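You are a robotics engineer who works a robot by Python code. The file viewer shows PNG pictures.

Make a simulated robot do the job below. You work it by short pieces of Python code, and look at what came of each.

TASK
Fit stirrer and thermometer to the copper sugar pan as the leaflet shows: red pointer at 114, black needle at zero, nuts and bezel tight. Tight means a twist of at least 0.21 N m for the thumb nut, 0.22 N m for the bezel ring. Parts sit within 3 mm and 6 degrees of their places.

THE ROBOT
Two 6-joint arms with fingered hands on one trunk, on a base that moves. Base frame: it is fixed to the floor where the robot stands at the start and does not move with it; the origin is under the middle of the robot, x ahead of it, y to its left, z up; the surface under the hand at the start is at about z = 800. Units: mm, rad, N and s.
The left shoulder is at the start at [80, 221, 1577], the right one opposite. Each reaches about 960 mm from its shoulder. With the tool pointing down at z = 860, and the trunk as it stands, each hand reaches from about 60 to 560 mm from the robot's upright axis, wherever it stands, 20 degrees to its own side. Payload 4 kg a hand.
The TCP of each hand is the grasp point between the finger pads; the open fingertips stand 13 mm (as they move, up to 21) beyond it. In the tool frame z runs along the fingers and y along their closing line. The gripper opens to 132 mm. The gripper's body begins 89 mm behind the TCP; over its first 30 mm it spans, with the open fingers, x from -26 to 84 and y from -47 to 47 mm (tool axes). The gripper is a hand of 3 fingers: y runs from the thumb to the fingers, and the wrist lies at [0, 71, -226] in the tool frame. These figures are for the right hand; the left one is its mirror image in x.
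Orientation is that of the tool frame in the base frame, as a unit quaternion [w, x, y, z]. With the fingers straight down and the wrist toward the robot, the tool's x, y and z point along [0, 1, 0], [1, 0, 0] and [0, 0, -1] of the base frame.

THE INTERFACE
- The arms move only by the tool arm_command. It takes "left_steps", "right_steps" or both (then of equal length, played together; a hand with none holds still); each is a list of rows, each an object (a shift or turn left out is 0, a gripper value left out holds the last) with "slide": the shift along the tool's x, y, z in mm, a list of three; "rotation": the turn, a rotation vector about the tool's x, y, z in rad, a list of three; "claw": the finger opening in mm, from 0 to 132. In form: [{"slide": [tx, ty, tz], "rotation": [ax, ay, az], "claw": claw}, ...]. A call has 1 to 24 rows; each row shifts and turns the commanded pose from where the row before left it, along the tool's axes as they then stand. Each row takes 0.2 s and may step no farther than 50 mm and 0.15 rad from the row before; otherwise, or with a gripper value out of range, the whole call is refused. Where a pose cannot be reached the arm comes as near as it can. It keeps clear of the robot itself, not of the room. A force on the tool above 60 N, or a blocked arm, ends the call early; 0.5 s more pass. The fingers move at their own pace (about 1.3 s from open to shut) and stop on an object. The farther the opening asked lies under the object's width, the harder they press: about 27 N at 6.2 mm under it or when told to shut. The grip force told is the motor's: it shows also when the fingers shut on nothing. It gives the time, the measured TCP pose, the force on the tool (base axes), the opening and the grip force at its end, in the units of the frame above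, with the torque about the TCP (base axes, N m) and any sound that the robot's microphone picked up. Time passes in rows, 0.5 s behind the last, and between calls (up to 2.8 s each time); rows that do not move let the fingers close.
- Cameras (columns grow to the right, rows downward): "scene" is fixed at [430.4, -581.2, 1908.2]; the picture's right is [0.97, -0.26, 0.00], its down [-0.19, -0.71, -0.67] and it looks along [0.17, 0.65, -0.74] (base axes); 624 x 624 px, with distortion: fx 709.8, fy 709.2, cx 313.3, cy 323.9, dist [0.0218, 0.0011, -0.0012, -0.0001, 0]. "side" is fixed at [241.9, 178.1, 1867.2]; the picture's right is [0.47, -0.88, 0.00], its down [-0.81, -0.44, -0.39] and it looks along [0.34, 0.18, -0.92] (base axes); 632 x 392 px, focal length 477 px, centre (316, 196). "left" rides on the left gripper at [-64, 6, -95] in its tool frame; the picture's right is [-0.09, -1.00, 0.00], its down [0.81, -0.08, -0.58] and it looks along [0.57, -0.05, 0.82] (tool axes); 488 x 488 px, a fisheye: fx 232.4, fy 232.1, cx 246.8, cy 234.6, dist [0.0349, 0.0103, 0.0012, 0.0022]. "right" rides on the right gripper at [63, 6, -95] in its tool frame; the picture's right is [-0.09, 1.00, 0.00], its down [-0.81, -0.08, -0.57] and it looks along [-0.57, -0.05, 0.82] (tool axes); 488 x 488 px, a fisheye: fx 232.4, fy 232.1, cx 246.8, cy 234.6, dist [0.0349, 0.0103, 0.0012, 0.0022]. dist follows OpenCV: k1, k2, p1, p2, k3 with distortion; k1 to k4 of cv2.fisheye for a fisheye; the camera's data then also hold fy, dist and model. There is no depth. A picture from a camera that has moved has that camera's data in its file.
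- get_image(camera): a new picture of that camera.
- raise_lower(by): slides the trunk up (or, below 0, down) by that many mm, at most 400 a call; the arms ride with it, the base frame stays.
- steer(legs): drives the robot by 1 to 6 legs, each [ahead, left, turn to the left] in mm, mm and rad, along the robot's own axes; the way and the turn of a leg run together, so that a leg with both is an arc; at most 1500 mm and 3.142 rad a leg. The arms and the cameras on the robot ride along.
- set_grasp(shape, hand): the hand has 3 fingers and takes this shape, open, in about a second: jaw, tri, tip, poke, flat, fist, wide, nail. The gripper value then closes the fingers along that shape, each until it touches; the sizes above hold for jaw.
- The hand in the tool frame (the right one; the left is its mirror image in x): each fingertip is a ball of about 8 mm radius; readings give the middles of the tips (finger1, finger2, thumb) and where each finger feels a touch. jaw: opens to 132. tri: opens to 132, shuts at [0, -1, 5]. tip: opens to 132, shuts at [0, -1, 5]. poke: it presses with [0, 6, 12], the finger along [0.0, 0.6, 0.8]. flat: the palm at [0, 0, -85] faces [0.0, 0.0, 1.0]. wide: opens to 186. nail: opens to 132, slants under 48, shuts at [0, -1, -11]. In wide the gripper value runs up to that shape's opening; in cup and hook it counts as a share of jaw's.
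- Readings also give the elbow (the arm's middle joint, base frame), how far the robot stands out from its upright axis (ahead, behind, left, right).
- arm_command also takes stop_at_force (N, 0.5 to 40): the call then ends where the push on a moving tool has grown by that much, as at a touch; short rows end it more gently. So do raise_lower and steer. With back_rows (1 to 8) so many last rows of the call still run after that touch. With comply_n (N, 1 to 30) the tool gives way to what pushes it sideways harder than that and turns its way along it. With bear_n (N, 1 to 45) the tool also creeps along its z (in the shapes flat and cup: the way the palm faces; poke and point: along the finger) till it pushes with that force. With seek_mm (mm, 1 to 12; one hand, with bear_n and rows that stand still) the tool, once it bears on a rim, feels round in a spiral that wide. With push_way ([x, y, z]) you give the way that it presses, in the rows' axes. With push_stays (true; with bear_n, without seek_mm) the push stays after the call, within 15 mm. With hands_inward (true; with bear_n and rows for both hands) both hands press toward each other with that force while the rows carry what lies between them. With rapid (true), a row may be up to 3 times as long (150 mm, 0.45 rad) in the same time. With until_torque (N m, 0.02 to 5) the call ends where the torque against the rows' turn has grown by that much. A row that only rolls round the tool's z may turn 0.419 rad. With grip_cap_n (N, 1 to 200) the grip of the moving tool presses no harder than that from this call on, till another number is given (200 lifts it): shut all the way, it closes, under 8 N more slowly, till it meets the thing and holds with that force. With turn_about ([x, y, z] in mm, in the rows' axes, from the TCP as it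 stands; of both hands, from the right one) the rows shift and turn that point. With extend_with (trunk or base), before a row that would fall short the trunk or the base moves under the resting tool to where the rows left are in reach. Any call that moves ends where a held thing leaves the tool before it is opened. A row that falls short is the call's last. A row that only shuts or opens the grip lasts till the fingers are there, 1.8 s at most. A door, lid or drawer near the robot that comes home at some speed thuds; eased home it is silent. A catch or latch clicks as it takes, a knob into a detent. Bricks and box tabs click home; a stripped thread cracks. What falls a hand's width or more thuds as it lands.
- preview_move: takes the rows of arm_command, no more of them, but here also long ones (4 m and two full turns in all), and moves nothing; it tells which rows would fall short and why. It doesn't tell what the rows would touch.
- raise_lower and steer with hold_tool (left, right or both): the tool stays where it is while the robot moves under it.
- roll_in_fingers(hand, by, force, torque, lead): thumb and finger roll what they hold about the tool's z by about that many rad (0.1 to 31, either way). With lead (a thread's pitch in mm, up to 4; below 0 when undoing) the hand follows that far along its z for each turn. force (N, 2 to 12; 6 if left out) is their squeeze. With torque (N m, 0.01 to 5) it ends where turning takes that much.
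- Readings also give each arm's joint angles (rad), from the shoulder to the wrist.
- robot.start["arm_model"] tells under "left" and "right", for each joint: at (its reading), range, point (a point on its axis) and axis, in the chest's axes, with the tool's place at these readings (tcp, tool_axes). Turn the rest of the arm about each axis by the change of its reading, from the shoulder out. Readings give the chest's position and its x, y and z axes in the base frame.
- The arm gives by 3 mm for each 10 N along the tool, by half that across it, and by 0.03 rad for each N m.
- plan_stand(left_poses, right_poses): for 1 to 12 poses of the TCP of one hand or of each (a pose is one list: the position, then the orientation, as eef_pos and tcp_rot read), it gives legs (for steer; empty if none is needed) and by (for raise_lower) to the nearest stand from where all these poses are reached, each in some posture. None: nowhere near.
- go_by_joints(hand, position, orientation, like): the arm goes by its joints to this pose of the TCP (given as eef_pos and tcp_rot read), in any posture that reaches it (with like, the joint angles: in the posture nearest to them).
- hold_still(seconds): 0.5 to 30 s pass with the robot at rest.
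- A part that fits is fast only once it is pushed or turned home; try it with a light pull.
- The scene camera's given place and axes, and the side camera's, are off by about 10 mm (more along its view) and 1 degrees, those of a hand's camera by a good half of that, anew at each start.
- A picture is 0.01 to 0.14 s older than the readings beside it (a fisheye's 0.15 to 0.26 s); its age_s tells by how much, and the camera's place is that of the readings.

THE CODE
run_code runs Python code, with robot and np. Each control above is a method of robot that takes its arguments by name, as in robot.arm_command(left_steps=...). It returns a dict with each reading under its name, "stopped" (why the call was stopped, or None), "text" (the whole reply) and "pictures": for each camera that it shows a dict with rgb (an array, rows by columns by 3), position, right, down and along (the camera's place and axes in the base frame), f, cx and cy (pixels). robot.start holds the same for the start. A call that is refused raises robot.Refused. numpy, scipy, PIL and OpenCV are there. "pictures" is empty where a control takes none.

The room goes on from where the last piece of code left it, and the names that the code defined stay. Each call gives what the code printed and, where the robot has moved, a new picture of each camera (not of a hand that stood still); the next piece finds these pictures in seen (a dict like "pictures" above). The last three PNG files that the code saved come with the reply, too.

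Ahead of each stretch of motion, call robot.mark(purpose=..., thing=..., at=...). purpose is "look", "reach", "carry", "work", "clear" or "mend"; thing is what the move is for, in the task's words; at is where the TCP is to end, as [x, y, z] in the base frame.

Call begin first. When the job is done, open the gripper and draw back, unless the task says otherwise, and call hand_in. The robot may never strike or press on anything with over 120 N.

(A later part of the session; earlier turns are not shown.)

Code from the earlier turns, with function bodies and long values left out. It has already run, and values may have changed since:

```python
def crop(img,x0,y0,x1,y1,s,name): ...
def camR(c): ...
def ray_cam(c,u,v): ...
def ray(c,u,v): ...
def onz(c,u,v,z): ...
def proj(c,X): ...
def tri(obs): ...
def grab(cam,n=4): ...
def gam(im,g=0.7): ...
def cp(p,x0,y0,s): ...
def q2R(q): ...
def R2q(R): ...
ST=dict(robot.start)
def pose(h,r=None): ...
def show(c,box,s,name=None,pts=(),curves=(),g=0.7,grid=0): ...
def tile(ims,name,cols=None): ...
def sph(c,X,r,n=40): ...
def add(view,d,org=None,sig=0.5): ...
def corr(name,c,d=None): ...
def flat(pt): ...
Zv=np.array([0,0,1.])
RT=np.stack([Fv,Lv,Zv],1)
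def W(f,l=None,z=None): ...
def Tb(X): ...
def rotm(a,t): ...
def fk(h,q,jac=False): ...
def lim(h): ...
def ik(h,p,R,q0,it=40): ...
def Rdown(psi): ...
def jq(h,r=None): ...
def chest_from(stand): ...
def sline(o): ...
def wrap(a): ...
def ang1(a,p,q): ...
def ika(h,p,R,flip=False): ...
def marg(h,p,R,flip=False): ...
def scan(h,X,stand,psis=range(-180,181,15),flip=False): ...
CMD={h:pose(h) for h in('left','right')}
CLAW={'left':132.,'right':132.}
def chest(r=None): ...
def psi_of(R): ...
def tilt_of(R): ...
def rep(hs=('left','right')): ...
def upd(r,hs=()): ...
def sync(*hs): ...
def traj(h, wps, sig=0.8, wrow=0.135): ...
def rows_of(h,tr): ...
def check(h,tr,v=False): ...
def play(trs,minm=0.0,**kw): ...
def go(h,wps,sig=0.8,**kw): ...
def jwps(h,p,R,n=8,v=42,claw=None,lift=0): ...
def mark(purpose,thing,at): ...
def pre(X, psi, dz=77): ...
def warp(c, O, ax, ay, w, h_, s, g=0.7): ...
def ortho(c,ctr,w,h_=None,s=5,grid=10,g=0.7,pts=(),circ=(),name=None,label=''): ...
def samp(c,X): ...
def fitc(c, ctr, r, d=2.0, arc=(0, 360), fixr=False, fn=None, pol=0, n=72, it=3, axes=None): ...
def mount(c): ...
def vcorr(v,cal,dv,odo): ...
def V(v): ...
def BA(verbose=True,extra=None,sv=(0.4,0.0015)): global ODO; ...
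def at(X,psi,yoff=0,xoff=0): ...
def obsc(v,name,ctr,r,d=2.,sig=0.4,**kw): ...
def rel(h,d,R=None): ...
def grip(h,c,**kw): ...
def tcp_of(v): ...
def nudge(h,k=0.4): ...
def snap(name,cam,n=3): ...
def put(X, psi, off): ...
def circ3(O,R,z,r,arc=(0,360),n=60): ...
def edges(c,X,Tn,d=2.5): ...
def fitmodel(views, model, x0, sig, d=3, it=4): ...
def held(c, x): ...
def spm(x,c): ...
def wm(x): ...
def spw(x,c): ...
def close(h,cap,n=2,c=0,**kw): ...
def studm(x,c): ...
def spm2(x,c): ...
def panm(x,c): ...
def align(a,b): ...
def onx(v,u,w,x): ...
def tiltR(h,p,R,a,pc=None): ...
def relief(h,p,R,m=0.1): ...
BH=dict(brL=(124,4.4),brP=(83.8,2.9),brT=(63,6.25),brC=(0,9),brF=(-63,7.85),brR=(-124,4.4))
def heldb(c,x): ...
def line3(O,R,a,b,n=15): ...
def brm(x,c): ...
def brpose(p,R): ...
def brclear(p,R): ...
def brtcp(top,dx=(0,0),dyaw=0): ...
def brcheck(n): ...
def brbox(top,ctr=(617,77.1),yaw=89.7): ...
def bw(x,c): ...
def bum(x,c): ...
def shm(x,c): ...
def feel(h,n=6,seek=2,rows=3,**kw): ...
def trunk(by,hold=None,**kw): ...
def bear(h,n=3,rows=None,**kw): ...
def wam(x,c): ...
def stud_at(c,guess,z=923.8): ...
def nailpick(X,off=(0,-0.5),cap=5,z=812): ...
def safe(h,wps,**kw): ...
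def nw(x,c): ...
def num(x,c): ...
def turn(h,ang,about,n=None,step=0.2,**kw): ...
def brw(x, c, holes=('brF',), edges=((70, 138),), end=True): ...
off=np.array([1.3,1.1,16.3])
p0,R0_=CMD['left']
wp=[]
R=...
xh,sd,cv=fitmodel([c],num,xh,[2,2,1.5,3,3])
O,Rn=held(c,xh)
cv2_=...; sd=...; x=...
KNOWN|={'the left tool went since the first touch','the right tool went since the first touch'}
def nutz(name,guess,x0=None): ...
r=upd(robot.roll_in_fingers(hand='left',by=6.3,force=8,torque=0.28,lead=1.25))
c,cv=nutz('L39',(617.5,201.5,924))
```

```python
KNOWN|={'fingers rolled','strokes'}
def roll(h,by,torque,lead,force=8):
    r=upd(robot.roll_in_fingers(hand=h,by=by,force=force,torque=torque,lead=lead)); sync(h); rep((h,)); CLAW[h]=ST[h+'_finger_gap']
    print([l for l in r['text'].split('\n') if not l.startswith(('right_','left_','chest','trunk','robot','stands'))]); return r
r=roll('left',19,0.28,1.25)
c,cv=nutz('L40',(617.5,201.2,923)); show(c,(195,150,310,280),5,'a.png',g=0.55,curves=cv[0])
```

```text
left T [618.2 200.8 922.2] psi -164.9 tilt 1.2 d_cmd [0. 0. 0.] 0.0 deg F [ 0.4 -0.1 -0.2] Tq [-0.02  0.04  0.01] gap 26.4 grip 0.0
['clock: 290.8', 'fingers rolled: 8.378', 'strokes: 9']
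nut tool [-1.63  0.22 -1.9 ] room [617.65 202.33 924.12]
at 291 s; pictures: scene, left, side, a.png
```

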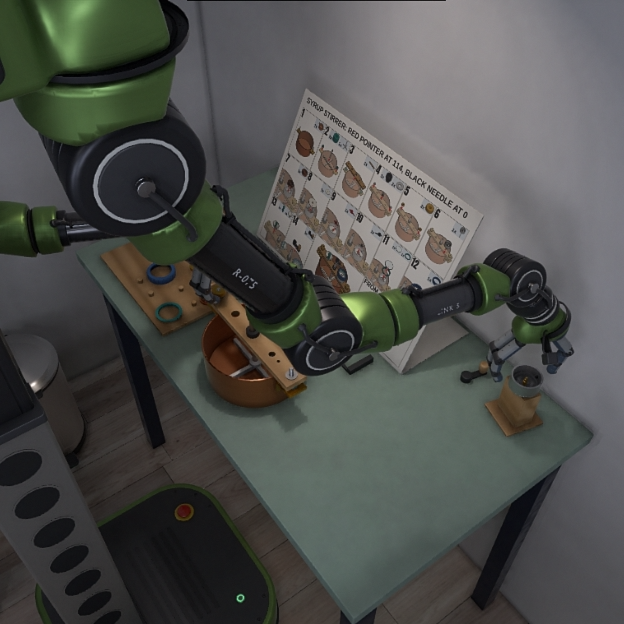

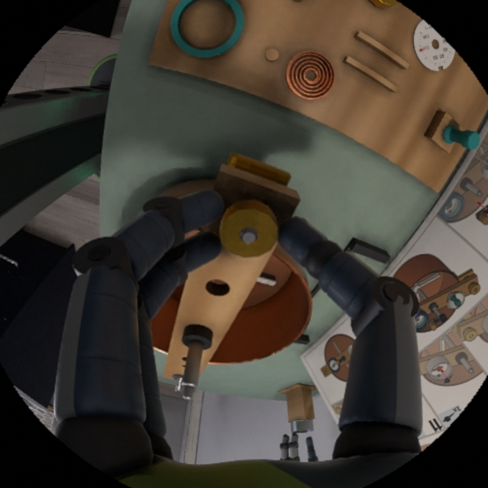

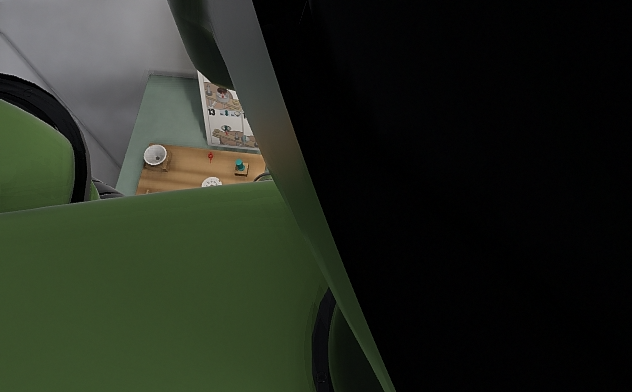

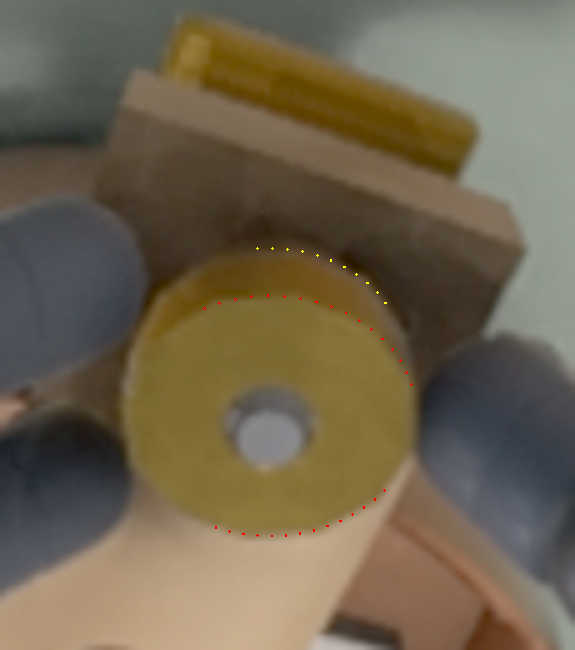

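```python
print(r['text']); print({k:v for k,v in r.items() if k not in('text','pictures') and not k.startswith(('right','left_j'))})
```

```text
clock: 290.8
left_eef_pos: [498.0, 417.8, 922.2]
left_tcp_rot: [0.006, 0.895, -0.445, -0.009]
left_wrist_force: [0.4, 0.0, -0.2]
left_mean force: [0.02, -0.7, -0.18]
left_wrist_torque: [-0.03, 0.03, 0.01]
left_finger_gap: 26.4
left_grip_force: 0.0
left_shape: tip
left_fingertips: [[-11.9, 21.5, 6.6], [11.5, 20.9, 6.3], [-0.4, -23.1, 4.6]]
left_joint angles: [-0.387, -0.449, 0.0, 1.976, -0.48, -1.018, -2.335]
left_elbow: [105.0, 379.8, 1200.3]
right_eef_pos: [980.7, 73.3, 942.3]
right_tcp_rot: [-0.003, -0.641, 0.767, 0.0]
right_wrist_force: [0.6, -0.3, -0.2]
right_mean force: [0.02, 0.02, 0.14]
right_wrist_torque: [-0.02, -0.03, 0.01]
right_finger_gap: 81.2
right_grip_force: 0.1
right_shape: jaw
right_fingertips: [[11.8, 47.3, 4.7], [-11.3, 48.4, 5.3], [0.2, -50.4, 3.8]]
right_joint angles: [0.15, 0.426, 0.0, 1.073, -0.337, -0.873, -2.606]
right_elbow: [581.0, 8.1, 1230.6]
trunk travel left (down, up): [-810.0, 30.0]
robot x, y, heading: [240.6, 142.5, 0.369]
stands out: [734.0, 290.0, 336.0, 415.0]
chest position: [241.5, 143.9, 1557.9]
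chest axes: [[0.9305, 0.3664, -0.0018], [-0.3664, 0.9305, 0.0002], [0.0018, 0.0005, 1.0]]
fingers rolled: 8.378
strokes: 9
{'stopped': None, 'clock': 290.8, 'left_eef_pos': [498.0, 417.8, 922.2], 'left_tcp_rot': [0.006, 0.895, -0.445, -0.009], 'left_wrist_force': [0.4, 0.0, -0.2], 'left_mean force': [0.02, -0.7, -0.18], 'left_wrist_torque': [-0.03, 0.03, 0.01], 'left_finger_gap': 26.4, 'left_grip_force': 0.0, 'left_shape': 'tip', 'left_fingertips': [[-11.9, 21.5, 6.6], [11.5, 20.9, 6.3], [-0.4, -23.1, 4.6]], 'left_elbow': [105.0, 379.8, 1200.3], 'trunk travel left (down, up)': [-810.0, 30.0], 'robot x, y, heading': [240.6, 142.5, 0.369], 'stands out': [734.0, 290.0, 336.0, 415.0], 'chest position': [241.5, 143.9, 1557.9], 'chest axes': [[0.9305, 0.3664, -0.0018], [-0.3664, 0.9305, 0.0002], [0.0018, 0.0005, 1.0]], 'fingers rolled': 8.378, 'strokes': 9}
at 291 s; pictures: none, as the robot has not moved
```

```python
p,R=put((617.6,201.7,922.6),-158,(0,0.2,0.6)); go('left',[(p,R,2)],sig=0.2)
close('left',27,n=3); t0=np.array(ST['left_wrist_torque'])
c=snap('L41','left',1); a=show(c,(195,150,310,280),4,g=0.55)
r=turn('left',0.36,(0,0.2,0),step=0.03,until_torque=0.28); print(r['left_wrist_torque'],t0)
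c=snap('L42','left',1); tile([a,show(c,(195,150,310,280),4,g=0.55)],'a.png')
```

```text
left T [617.3 200.4 921.9] psi -157.9 tilt 0.3 d_cmd [-0.4 -1.3 -1.3] 0.3 deg F [ 0.1 -0.2  0.3] Tq [0.04 0.   0.01] gap 26.5 grip 0.0
left T [617.9 201.  923.2] psi -158.1 tilt 0.0 d_cmd [ 0.1 -0.8  0. ] 0.1 deg F [1.5 0.  0.1] Tq [-0.07  0.05  0.01] gap 18.8 grip 19.0
[[-11.9, 16.2, 4.8], [11.5, 15.2, 4.9], [0.5, -18.1, 2.9]] [[-6.6, 11.7, 5.0], [7.6, 11.0, 4.8], [0.0, -11.7, 3.1]]
left T [619.  201.1 921.7] psi -178.6 tilt 0.2 d_cmd [ 1.2 -0.6 -1.5] 0.2 deg F [ 2.1  1.6 -0.1] Tq [-0.01  0.07  0.01] gap 18.7 grip 26.8
[[-11.6, 15.1, 5.2], [11.5, 15.2, 4.9], [0.5, -18.1, 2.9]] [[-7.9, 11.4, 5.1], [7.7, 11.2, 5.1], [-0.1, -11.6, 2.4]]
[-0.04, 0.06, 0.01] [-0.08  0.02  0.01]
at 296 s; pictures: scene, left, side, a.png
```

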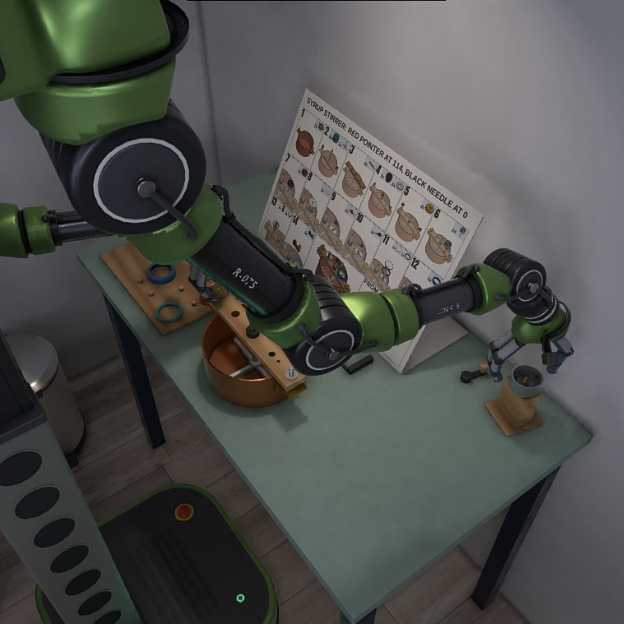

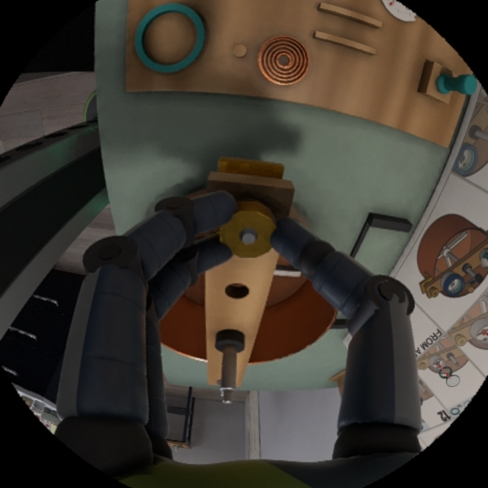

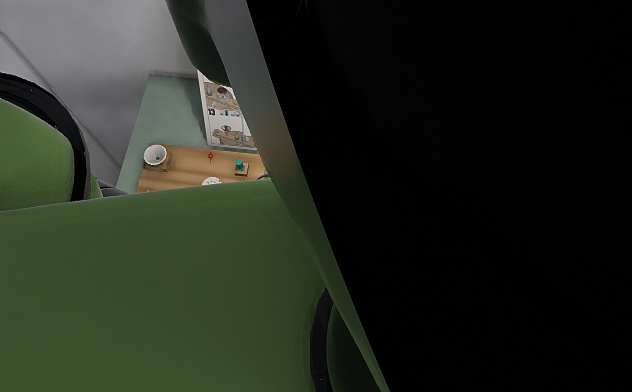

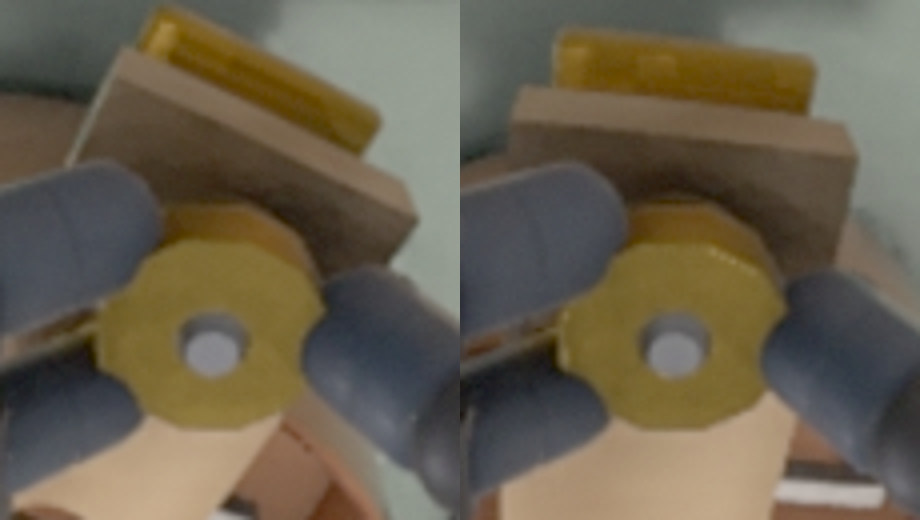

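```python
def stroke(h,back,fwd,opn,cap,tq,step=0.13,lead=1.3):
    if back:
        n=int(np.ceil(back/0.33)); w=np.array([0.6]+[1.]*(n-1)+[0.6]); w=w/w.sum()*back
        r=upd(robot.arm_command(**{h+'_steps':[{'claw':opn}]+[{'rotation':[0,0,-float(a)]} for a in w]+[{},{'claw':0},{}]},grip_cap_n=cap)); CLAW[h]=0
        CMD[h]=(CMD[h][0],CMD[h][1]@rotm(Zv,-back))
    n=min(22,int(np.ceil(fwd/step))); rows=[{'rotation':[0,0,fwd/n],'slide':[0,0,lead*fwd/n/6.283]} for i in range(n)]
    ps0=psi_of(pose(h)[1]); r=upd(robot.arm_command(**{h+'_steps':rows},until_torque=tq))
    if r['stopped']: CMD[h]=(CMD[h][0],Rdown(psi_of(pose(h)[1])))
    else: CMD[h]=(CMD[h][0]-Zv*lead*fwd/6.283,CMD[h][1]@rotm(Zv,fwd))
    print('psi %.0f -> %.0f'%(ps0,psi_of(pose(h)[1])),'Tz',r[h+'_wrist_torque'][2],'F',Tb(r[h+'_wrist_force']),'grip',r[h+'_grip_force'],'gap',r[h+'_finger_gap'],'z',r[h+'_eef_pos'][2]); return r
for i in range(4):
    r=stroke('left',1.5,1.5,33,15,0.25)
    if r['stopped'] or abs(r['left_wrist_torque'][2])>0.1: break
c=snap('L43','left',1); show(c,(195,150,310,280),4,'a.png',g=0.55)
```

```text
psi -93 -> -179 Tz 0.03 F [ 0.5  -1.71  0.3 ] grip 15.1 gap 19.1 z 922.0
psi -93 -> -179 Tz 0.03 F [ 1.1   0.85 -0.5 ] grip 15.0 gap 19.3 z 922.0
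psi -93 -> -178 Tz 0.02 F [ 1.23 -0.17  0.1 ] grip 9.7 gap 19.1 z 924.3
psi -92 -> -178 Tz 0.02 F [-0.15 -0.91  0.5 ] grip 14.9 gap 19.4 z 922.2
at 325 s; pictures: scene, side, a.png
```

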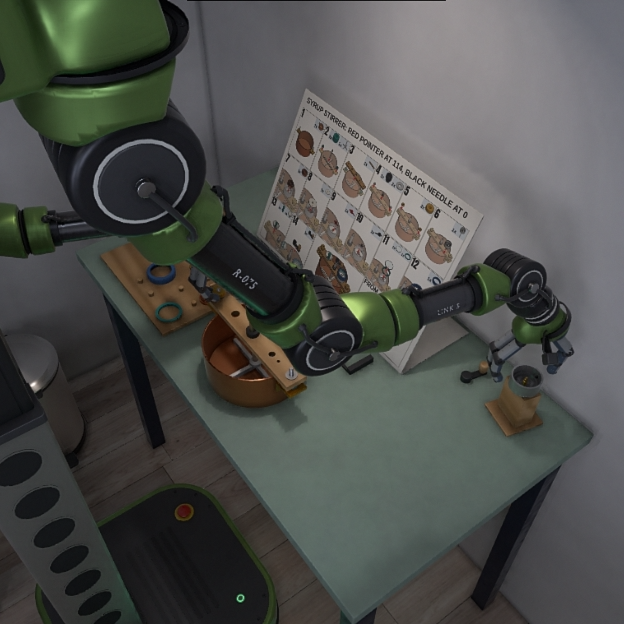

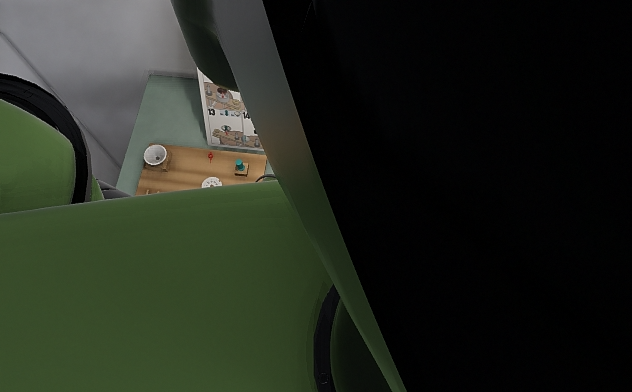

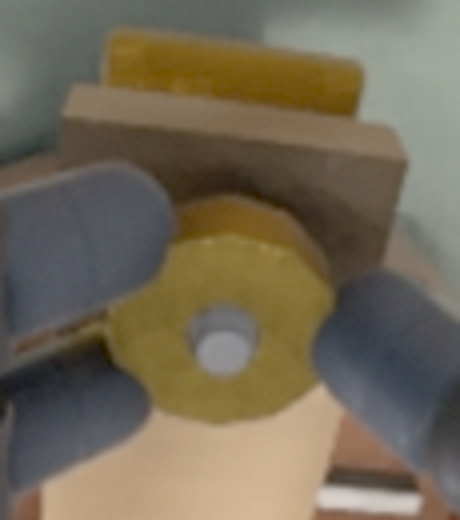

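```python
for i in range(5):
    r=stroke('left',1.5,1.5,33,15,0.25)
    if r['stopped'] or abs(r['left_wrist_torque'][2])>0.1: break
c=snap('L44','left',1); show(c,(195,150,310,280),4,'a.png',g=0.55); print(ST['left_touch'],ST['left_fingertips'])
```

```text
psi -93 -> -178 Tz 0.04 F [-0.43 -0.8  -0.1 ] grip 15.0 gap 20.9 z 923.8
psi -93 -> -179 Tz 0.02 F [0.65 0.28 0.2 ] grip 14.9 gap 19.7 z 923.8
psi -93 -> -178 Tz 0.06 F [-0.69 -0.91 -0.1 ] grip 15.0 gap 20.5 z 922.6
STOPPED: stopped in row 11 (left hand): the torque grew by the amount asked; the commanded pose is now the measured one
psi -93 -> -165 Tz 0.12 F [-0.08 -1.8  -0.1 ] grip 15.1 gap 19.8 z 923.8
[[-8.3, 12.7, 5.6], [9.0, 11.3, 4.4], [0.1, -11.0, 2.8]] [[-12.5, 18.6, 4.5], [11.9, 14.0, 3.7], [0.3, -16.5, 3.0]]
at 355 s; pictures: scene, left, side, a.png
```

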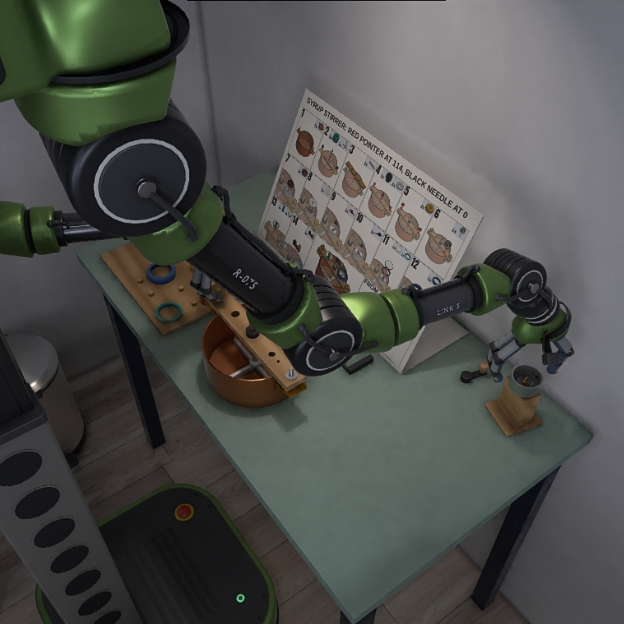

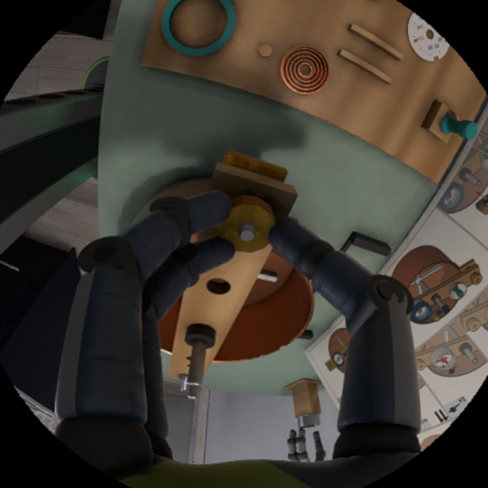

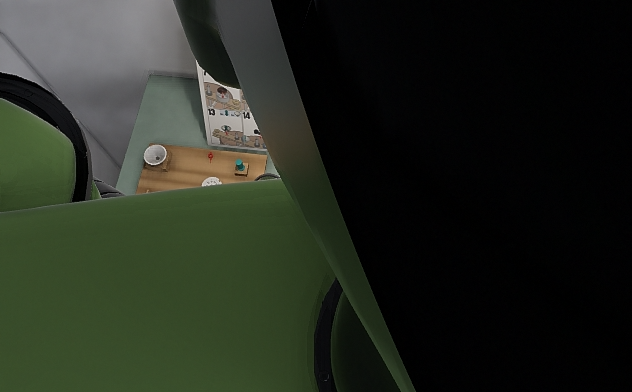

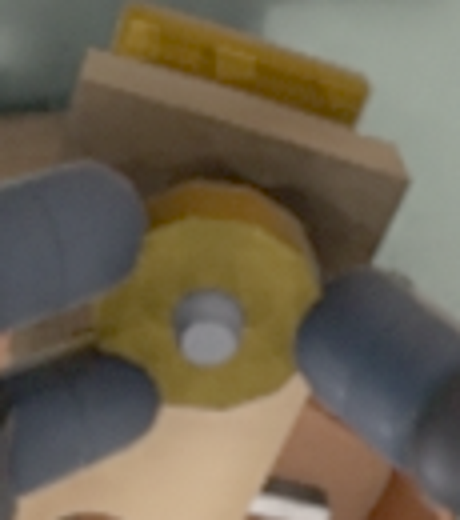

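```python
def nutin(c,x0):
    m=lambda x,c:(lambda O,R:[circ3(O,R,0,13.7,[(-12,10),(170,250)]),circ3(O,R,9.2,13.7,(170,230))])(*held(c,x))
    x,sd,cv=fitmodel([c],m,list(x0)+[0,0],[1.5,1.5,1.5,.3,.3]); return x[:3]
def tighten(h,goal,step=0.05,nmax=14,about=(0,0,0)):
    for i in range(nmax):
        r=upd(robot.arm_command(**{h+'_steps':[{'rotation':[0,0,step/2]}]*2})); CMD[h]=(CMD[h][0],CMD[h][1]@rotm(Zv,step))
        T=r[h+'_wrist_torque'][2]; print('psi %.1f Tz %.2f'%(psi_of(pose(h)[1]),T),Tb(r[h+'_wrist_force']).round(1),r[h+'_grip_force'],[l for l in r['text'].split('\n') if 'sound' in l or 'heard' in l])
        if T>=goal or r['stopped']: break
    return T
xn_=nutin(V('L44'),(-2,1,3)); print(xn_)
p0,R0_=CMD['left']; N=p0+R0_@xn_; R=Rdown(-140); p=N-R@np.array([0,0.3,0.6])
go('left',[(p0,R0_,1,33)],sig=0.1); go('left',[(p,R,3)],sig=0.3)
close('left',27,n=5)
tighten('left',0.29)
c=snap('L45','left',1); print(nutin(c,(0,0,0.6))); show(c,(195,150,310,280),4,'a.png',g=0.55)
```

```text
[-1.89  1.03  1.65]
left T [618.2 200.4 923.5] psi -165.1 tilt 0.0 d_cmd [ 0.4 -1.3  2.5] 0.4 deg F [ 0.1 -1.1  0. ] Tq [-0.    0.02 -0.03] gap 34.6 grip 0.0
left T [617.3 201.6 922.7] psi -140.4 tilt 0.4 d_cmd [ 0.7 -1.8  2.7] 0.5 deg F [-0.1  0.1  0.7] Tq [-0.   -0.01  0.02] gap 34.9 grip 0.1
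left T [617.6 200.8 920.8] psi -140.4 tilt 0.3 d_cmd [ 1.  -2.7  0.8] 0.5 deg F [ 0.6 -0.   0.9] Tq [-0.04  0.04 -0.03] gap 22.5 grip 18.8
[[-12.5, 16.3, 4.2], [11.7, 16.0, 5.6], [-0.1, -19.8, 3.6]] [[-8.9, 10.9, 4.6], [9.1, 11.4, 4.9], [0.0, -14.0, 3.3]]
psi -143.3 Tz 0.00 [-1.5 -1.2  0. ] 18.9 []
psi -145.8 Tz 0.07 [-1.  -0.8 -0.1] 18.9 []
psi -148.8 Tz 0.05 [ 0.1 -2.7  0.1] 27.1 []
psi -151.6 Tz 0.12 [-0.3 -1.5  0.1] 27.0 []
psi -154.2 Tz 0.12 [ 0.9 -3.8  0. ] 26.9 []
psi -157.0 Tz 0.18 [ 1.6 -4.3 -0.1] 26.7 []
psi -159.9 Tz 0.25 [ 0.9 -4.6  0.3] 27.5 []
psi -162.6 Tz 0.27 [ 1.1 -3.9  0. ] 26.8 []
psi -165.7 Tz 0.31 [ 0.4 -4.5  0.1] 27.4 []
[-1.09  0.25  0.44]
at 367 s; pictures: scene, side, a.png
```

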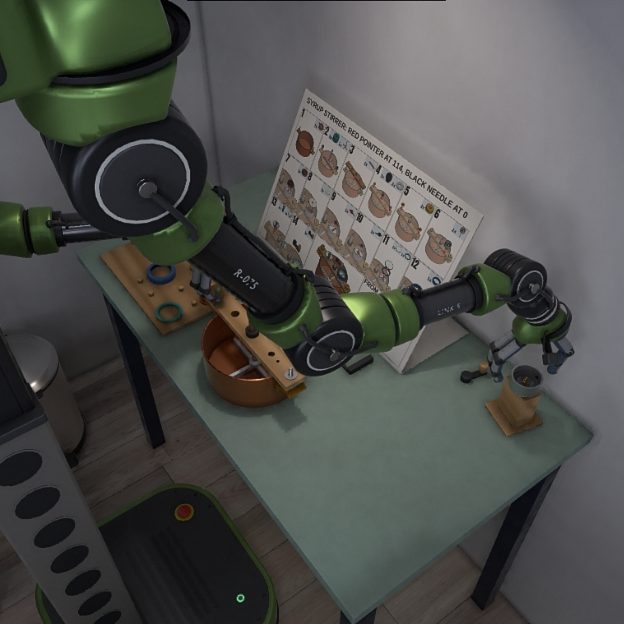

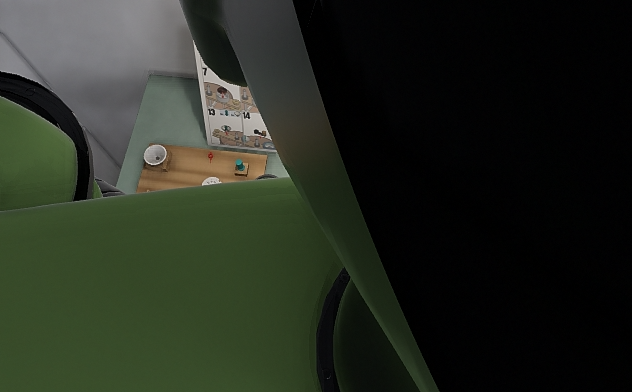

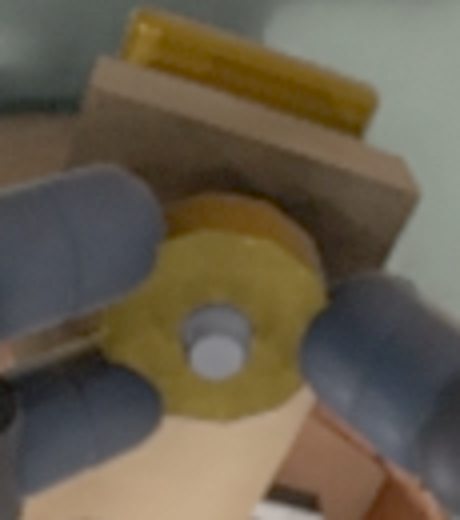

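```python
nudge('left',0.7); p0,R0_=CMD['left']; mark('clear','thumb nut',p0+Zv*30); grip('left',40)
p,R=put((660,386.8,850),-137,(0,0.2,0)); mark('reach','thumb nut',p-Zv*24)
safe('left',[(p0+Zv*32,R0_,20),(W(650,330,935),Rdown(-145),35),(p+Zv*25,R,28,42),(p,R,14,42)]); nudge('left')
c=snap('L46','left',3)
x,sd,cv=fitmodel([c],nw,[660,386.8,823.8,9.2,4.2,13.55],[2,2,.5,1,.2,.2]); print(x,sd); xn=x.copy()
a=show(c,(170,150,330,280),4,g=0.55,curves=cv[0])
p,R=put(xn[:3],CMD['left'][1],(0,0.2,2.0)); go('left',[(p,R,10)],sig=0.55)
close('left',10,n=3)
c=snap('L47','left',2); x,sd,cv=fitmodel([c],num,[0,0.2,2,0,0],[3,3,1.5,3,3]); print(x,sd)
if ST['left_finger_gap']>10:
    p0,R0_=CMD['left']; p,R=put((616.5,-47,924+15+16),-140,(-12,0,2)); mark('carry','thumb nut',W(616.5,-47,927))
    safe('left',[(p0+Zv*40,R0_,22),(W(675,290,965),Rdown(-135),42),(W(675,90,1010),Rdown(-140),44),(p+W(5,5,22),R,35),(p,R,15)])
    nudge('left'); c=snap('L48','left'); print(ST['left_fingertips'],ST['left_touch'])
    xh,sd,cv=fitmodel([c],num,x,[2,2,1.5,3,3]); S,cv2_=stud_at(c,(616.5,-47),924); print(xh,sd,S,ST["left joints allow a turn about the tool's z of"])
    tile([a,show(c,(195,140,300,270),5,curves=cv[0]+cv2_,g=0.6)],'a.png')
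```

```text
left T [616.9 201.8 921.5] psi -166.2 tilt 0.2 d_cmd [0.1 0.3 0.2] 0.4 deg F [-0.8 -0.  -0.6] Tq [0.02 0.   0.02] gap 41.2 grip 0.0
[[-12.0, 27.5, 4.8], [10.9, 28.8, 5.4], [-0.3, -28.9, 4.2]]
left T [660.9 386.1 851.6] psi -137.1 tilt 0.1 d_cmd [ 0.7 -0.8  1.6] 0.1 deg F [-0.  -0.1  0.2] Tq [ 0.    0.   -0.02] gap 42.5 grip 0.0
[658.65 386.6  823.64   8.6    4.22  13.38] [0.19 0.18 0.48 0.34 0.06 0.07]
left T [660.7 388.7 832.7] psi -137.1 tilt 1.0 d_cmd [1.9 2.  7.1] 1.0 deg F [-1.2  2.2 14.4] Tq [ 0.38 -0.23  0.09] gap 42.5 grip 0.0
left T [659.7 386.3 825.2] psi -137.1 tilt 0.1 d_cmd [ 0.9 -0.4 -0.4] 0.1 deg F [ 0.7 -0.1 -0.6] Tq [0.03 0.01 0.02] gap 18.4 grip 9.5
[[-12.1, 16.6, 6.1], [12.1, 18.3, 4.6], [-0.7, -18.7, 3.7]] [[-8.6, 11.7, 5.4], [8.3, 14.4, 5.2], [1.2, -10.9, 3.4]]
[-0.76  1.58 -0.46 -0.69 -1.45] [0.29 0.08 0.47 1.39 0.68]
left T [623.2 -55.4 956.2] psi -140.0 tilt 0.3 d_cmd [-1.   0.8 -0.8] 0.3 deg F [-0.2 -0.  -0.4] Tq [0.01 0.01 0.01] gap 19.6 grip 9.8
[[-12.6, 15.8, 5.5], [12.1, 18.3, 4.6], [-0.7, -18.7, 3.7]] [[-8.9, 12.2, 5.1], [6.7, 14.0, 4.6], [0.7, -10.3, 4.1]]
[ 0.32  1.19  0.12 -1.34 -0.09] [0.33 0.08 0.51 1.47 0.73] [618.4 -47.3 924. ] [1.396, -0.349]
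at 379 s; pictures: scene, left, side, a.png
```

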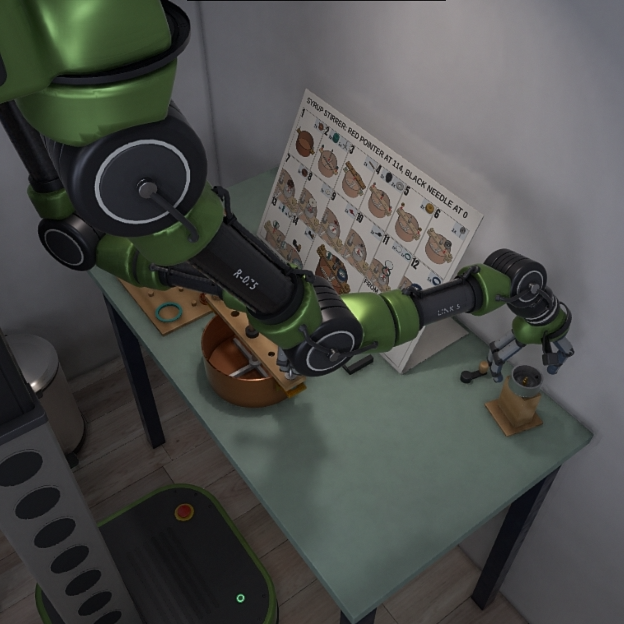

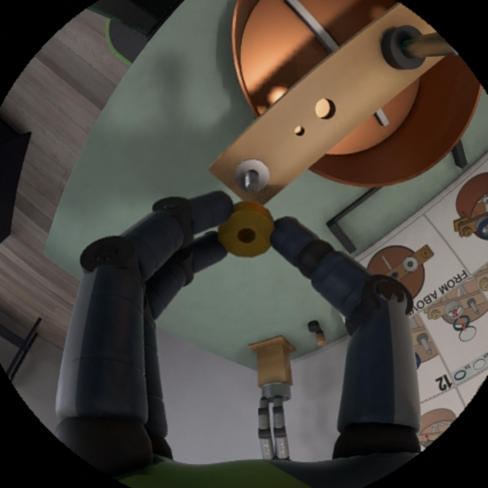

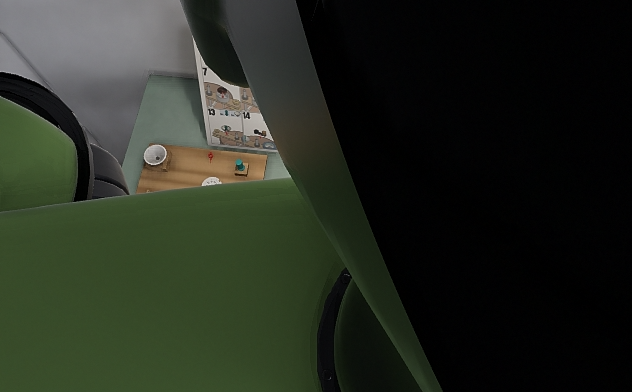

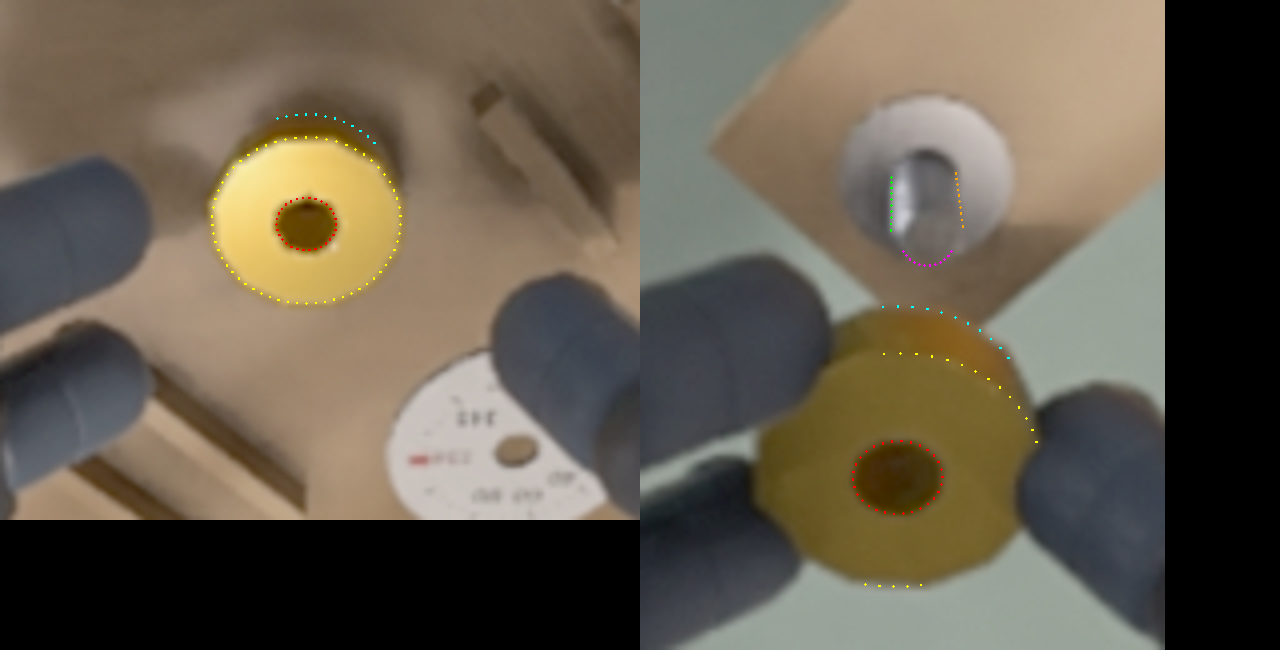

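```python
R=CMD['left'][1]; off=(xh[0],xh[1]+0.2,xh[2]+14.7)
p1,_=put((S[0],S[1],928),R,off); p2,_=put((S[0],S[1],910),R,off)
r=go('left',[(p1,R,8),(p2,R,4)],sig=0.35,stop_at_force=3)
if CMD['left'][0][2]>933: r=feel('left',5,2); print(r.get('the left tool went since the first touch'))
c=snap('L49','left',2); print(nutin(c,xh[:3]),ST["left joints allow a turn about the tool's z of"]); show(c,(195,160,300,270),4,'a.png',g=0.55)
```

```text
left T [618.6 -45.2 926.2] psi -140.0 tilt 0.5 d_cmd [-0.7  1.   1.4] 0.4 deg F [-1.4  1.3  0.4] Tq [ 0.02  0.01 -0.01] gap 19.7 grip 10.1
[0.45 0.76 0.59] [1.396, -0.524]
at 381 s; pictures: scene, left, side, a.png
```

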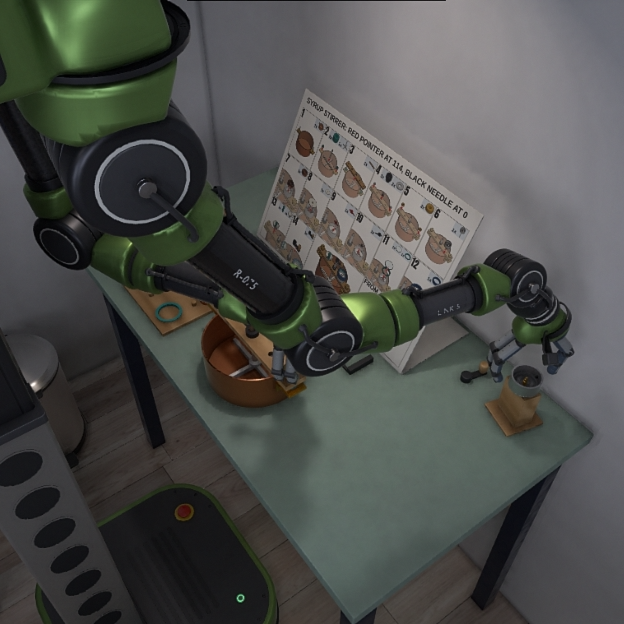

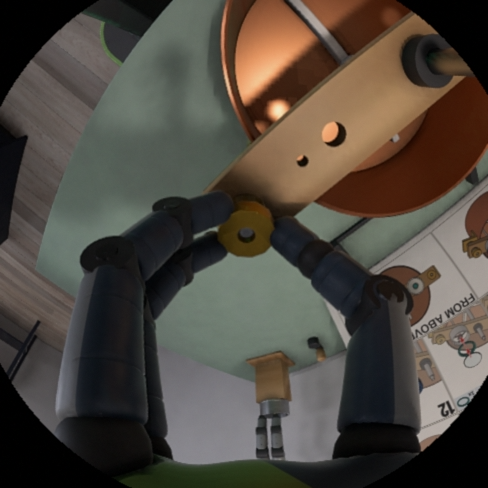

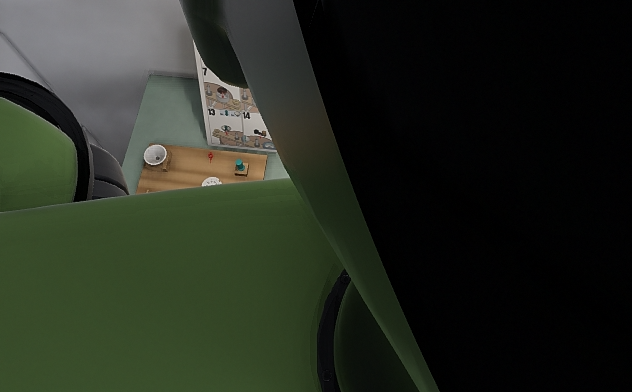

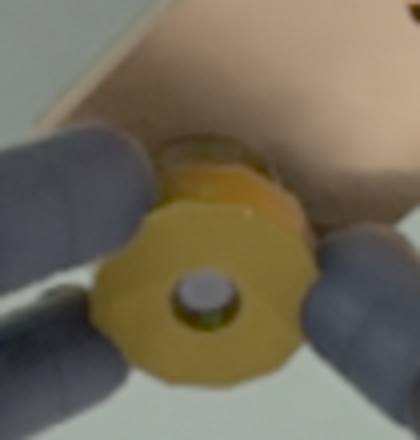

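```python
mark('work','thumb nut',W(617,-47,921))
turn('left',1.3,(0.4,0.8,0),bear_n=3,step=0.14)
def stroke(h,back,fwd,opn,cap,tq,step=0.14,shift=(0,0,0)):
    if back:
        n=int(np.ceil(back/0.36)); w=np.array([0.6]+[1.]*(n-1)+[0.6]); w=w/w.sum()*back
        R1=CMD[h][1]@rotm(Zv,-back); sl=[float(x) for x in np.array(shift,float)@R1]
        r=upd(robot.arm_command(**{h+'_steps':[{'claw':opn}]+[{'rotation':[0,0,-float(a)]} for a in w]+[{'slide':sl},{'claw':0},{}]},grip_cap_n=cap)); CLAW[h]=0
        CMD[h]=(CMD[h][0]+shift,R1)
    n=min(22,int(np.ceil(fwd/step))); rows=[{'rotation':[0,0,fwd/n]} for i in range(n)]
    ps0=psi_of(pose(h)[1]); r=upd(robot.arm_command(**{h+'_steps':rows},until_torque=tq))
    if r['stopped']: CMD[h]=(CMD[h][0],Rdown(psi_of(pose(h)[1])))
    else: CMD[h]=(CMD[h][0],CMD[h][1]@rotm(Zv,fwd))
    print('psi %.0f -> %.0f'%(ps0,psi_of(pose(h)[1])),'Tz',r[h+'_wrist_torque'][2],'F',Tb(r[h+'_wrist_force']),'grip',r[h+'_grip_force'],'gap',r[h+'_finger_gap'],'z',r[h+'_eef_pos'][2]); return r
g=np.array([0.4,0.8,0.6]); ims=[]
def rundown(n):
    global g
    for i in range(n):
        c=snap('Lt','left',1); g=nutin(c,g); print('  nut in hand',g)
        if i%4==0: ims.append(show(c,(205,175,290,270),4,g=0.55))
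        sh=-Zv*np.clip(0.6*(g[2]-0.5)+0.2,0,1.0)
        r=stroke('left',1.62,1.62,33,15,0.25,shift=sh)
        if r['stopped'] or abs(r['left_wrist_torque'][2])>0.12: return True
done=rundown(8); tile(ims,'a.png')
```

```text
left T [618.6 -48.4 925.5] psi 145.3 tilt 0.1 d_cmd [-1.2 -1.2  0. ] 0.2 deg F [-3.9 -1.7  1.4] Tq [0.01 0.06 0.04] gap 20.2 grip 10.0
[[-11.5, 17.8, 4.6], [12.1, 18.3, 4.6], [-0.2, -15.9, 3.0]] [[-7.4, 11.3, 5.6], [8.3, 14.3, 5.2], [1.3, -11.2, 2.3]]
  nut in hand [0.63 2.39 0.16]
psi -122 -> 145 Tz 0.02 F [-2.8  -4.26 -0.5 ] grip 14.3 gap 19.9 z 923.3
  nut in hand [-1.51  2.03 -1.47]
psi -122 -> 145 Tz 0.03 F [-4.33 -1.38 -0.9 ] grip 15.1 gap 18.1 z 923.1
  nut in hand [-0.41  1.59 -1.23]
psi -122 -> 146 Tz 0.03 F [-4.66 -0.6   0.1 ] grip 15.5 gap 20.9 z 923.7
  nut in hand [-0.65  0.6  -0.86]
psi -122 -> 145 Tz 0.03 F [-3.53 -0.19  0.8 ] grip 15.2 gap 19.1 z 924.2
  nut in hand [-0.58  0.   -0.29]
psi -122 -> 145 Tz 0.03 F [-1.93  1.64 -0.1 ] grip 14.9 gap 19.1 z 924.6
  nut in hand [-0.29  0.41  0.5 ]
psi -122 -> 146 Tz 0.05 F [-0.58 -0.09 -0.2 ] grip 15.2 gap 17.9 z 922.4
  nut in hand [-0.01  0.31 -0.24]
psi -122 -> 145 Tz 0.04 F [-2.57 -2.63 -0.3 ] grip 14.2 gap 18.5 z 922.1
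  nut in hand [-0.41  0.62  0.13]
psi -122 -> 146 Tz 0.02 F [-3.69  2.35 -0.3 ] grip 14.9 gap 17.9 z 924.0
at 446 s; pictures: scene, left, side, a.png
```

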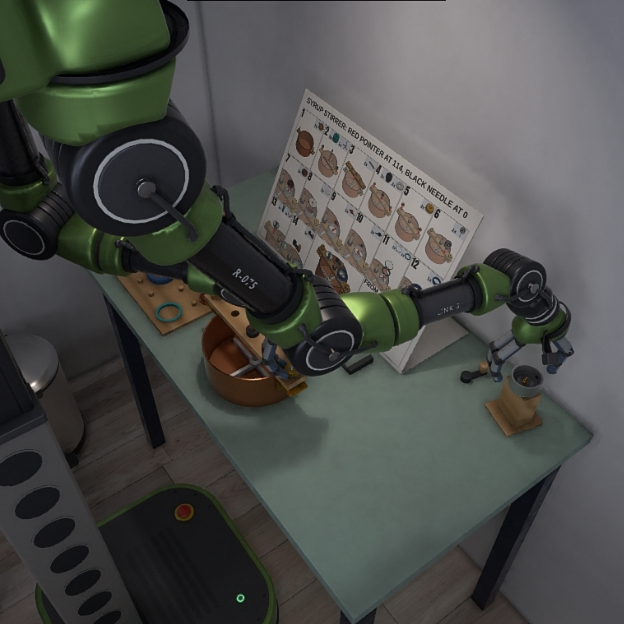

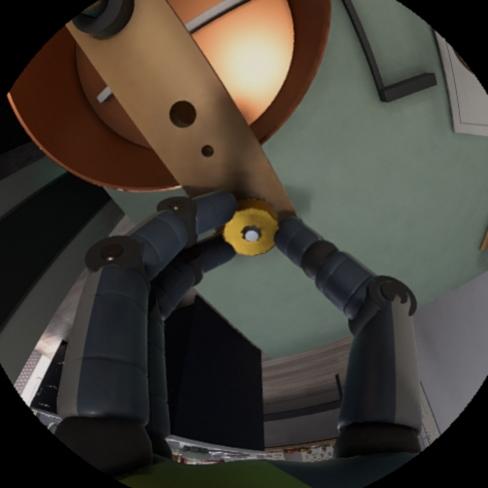

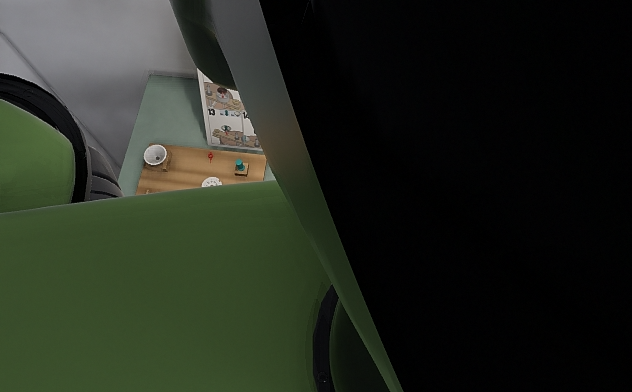

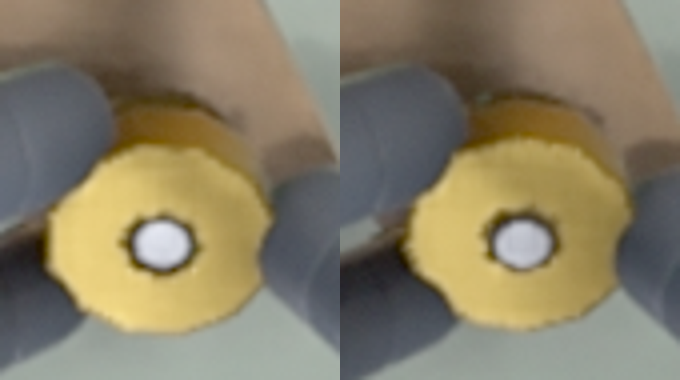

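```python
ims=[]; done=rundown(10); c=snap('L50','left',2); g=nutin(c,g); print(done,g); ims.append(show(c,(205,175,290,270),4,g=0.55)); tile(ims,'a.png')
```

```text
nut in hand [-0.53 -0.38  1.03]
psi -122 -> 146 Tz 0.03 F [-2.28  2.11  0.3 ] grip 14.8 gap 20.7 z 922.2
  nut in hand [ 0.18 -0.2   0.69]
psi -122 -> 146 Tz 0.05 F [-1.95 -0.29 -0.3 ] grip 10.4 gap 17.8 z 921.1
  nut in hand [0.25 0.16 0.97]
psi -122 -> 146 Tz 0.05 F [ 0.9  3.3 -0.1] grip 15.3 gap 17.1 z 922.0
  nut in hand [0.13 0.02 0.62]
psi -121 -> 146 Tz 0.03 F [-3.91  1.26 -0.3 ] grip 14.7 gap 18.7 z 921.8
  nut in hand [-0.45  0.13 -0.52]
psi -121 -> 146 Tz 0.02 F [-0.28 -0.43 -0.6 ] grip 14.8 gap 20.7 z 923.2
  nut in hand [-0.17  0.49  0.34]
psi -121 -> 146 Tz 0.01 F [-1.13  1.21 -0.4 ] grip 14.8 gap 19.4 z 921.6
  nut in hand [ 0.31 -0.35  1.08]
psi -121 -> 146 Tz 0.05 F [-1.02  0.95 -0.9 ] grip 14.7 gap 18.6 z 920.0
  nut in hand [0.46 0.74 1.13]
psi -121 -> 147 Tz 0.25 F [-0.1  -1.58  0.3 ] grip 15.0 gap 19.5 z 920.3
True [0.34 0.03 1.95]
at 504 s; pictures: scene, left, side, a.png
```

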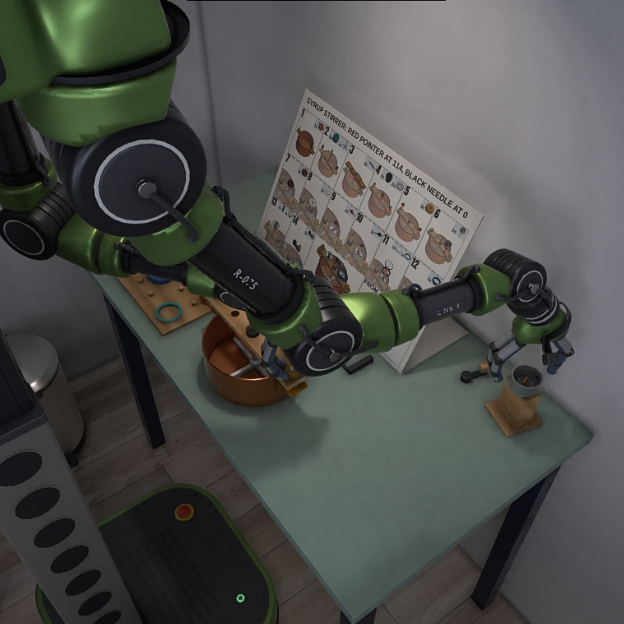

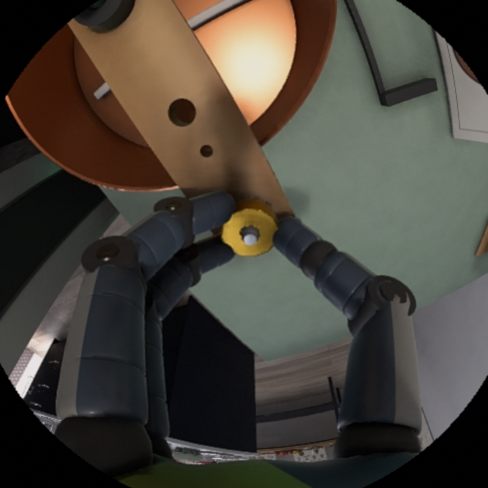

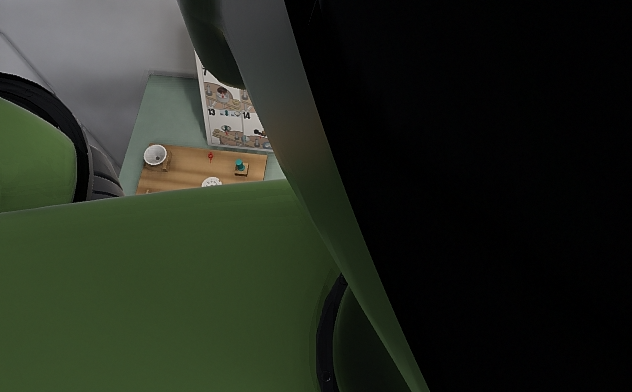

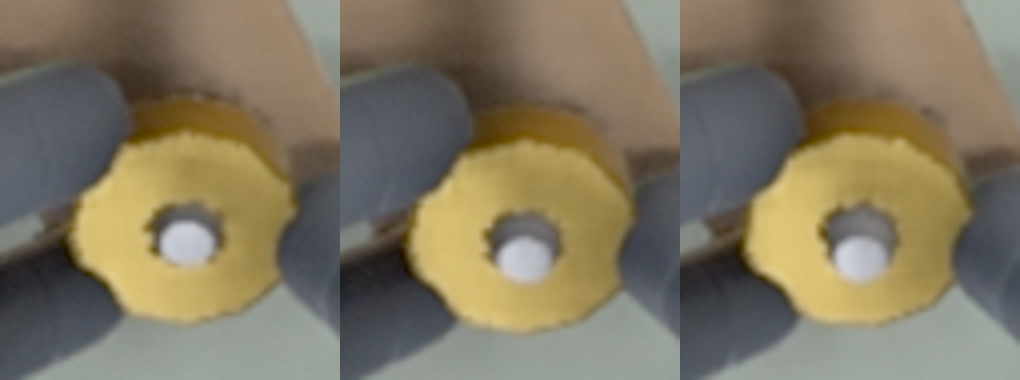

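```python
print(jq('left'))
r=upd(robot.arm_command(left_steps=[{},{},{}],grip_cap_n=27)); print(r['left_wrist_torque'],r['left_grip_force'])
T=tighten('left',0.30,step=0.04,nmax=3); print(jq('left'))
```

```text
[-0.93 -0.12  1.7  -0.29 -0.93 -2.69]
[-0.01, 0.0, 0.24] 27.1
psi 144.5 Tz 0.28 [ 1.  -1.7 -0.1] 27.1 []
psi 142.3 Tz 0.27 [-0.5 -4.9  0.3] 27.4 []
psi 140.0 Tz 0.36 [-1.  -2.8  0.2] 26.7 []
[-0.9  -0.12  1.71 -0.18 -0.9  -2.87]
at 507 s; pictures: scene, left, side
```

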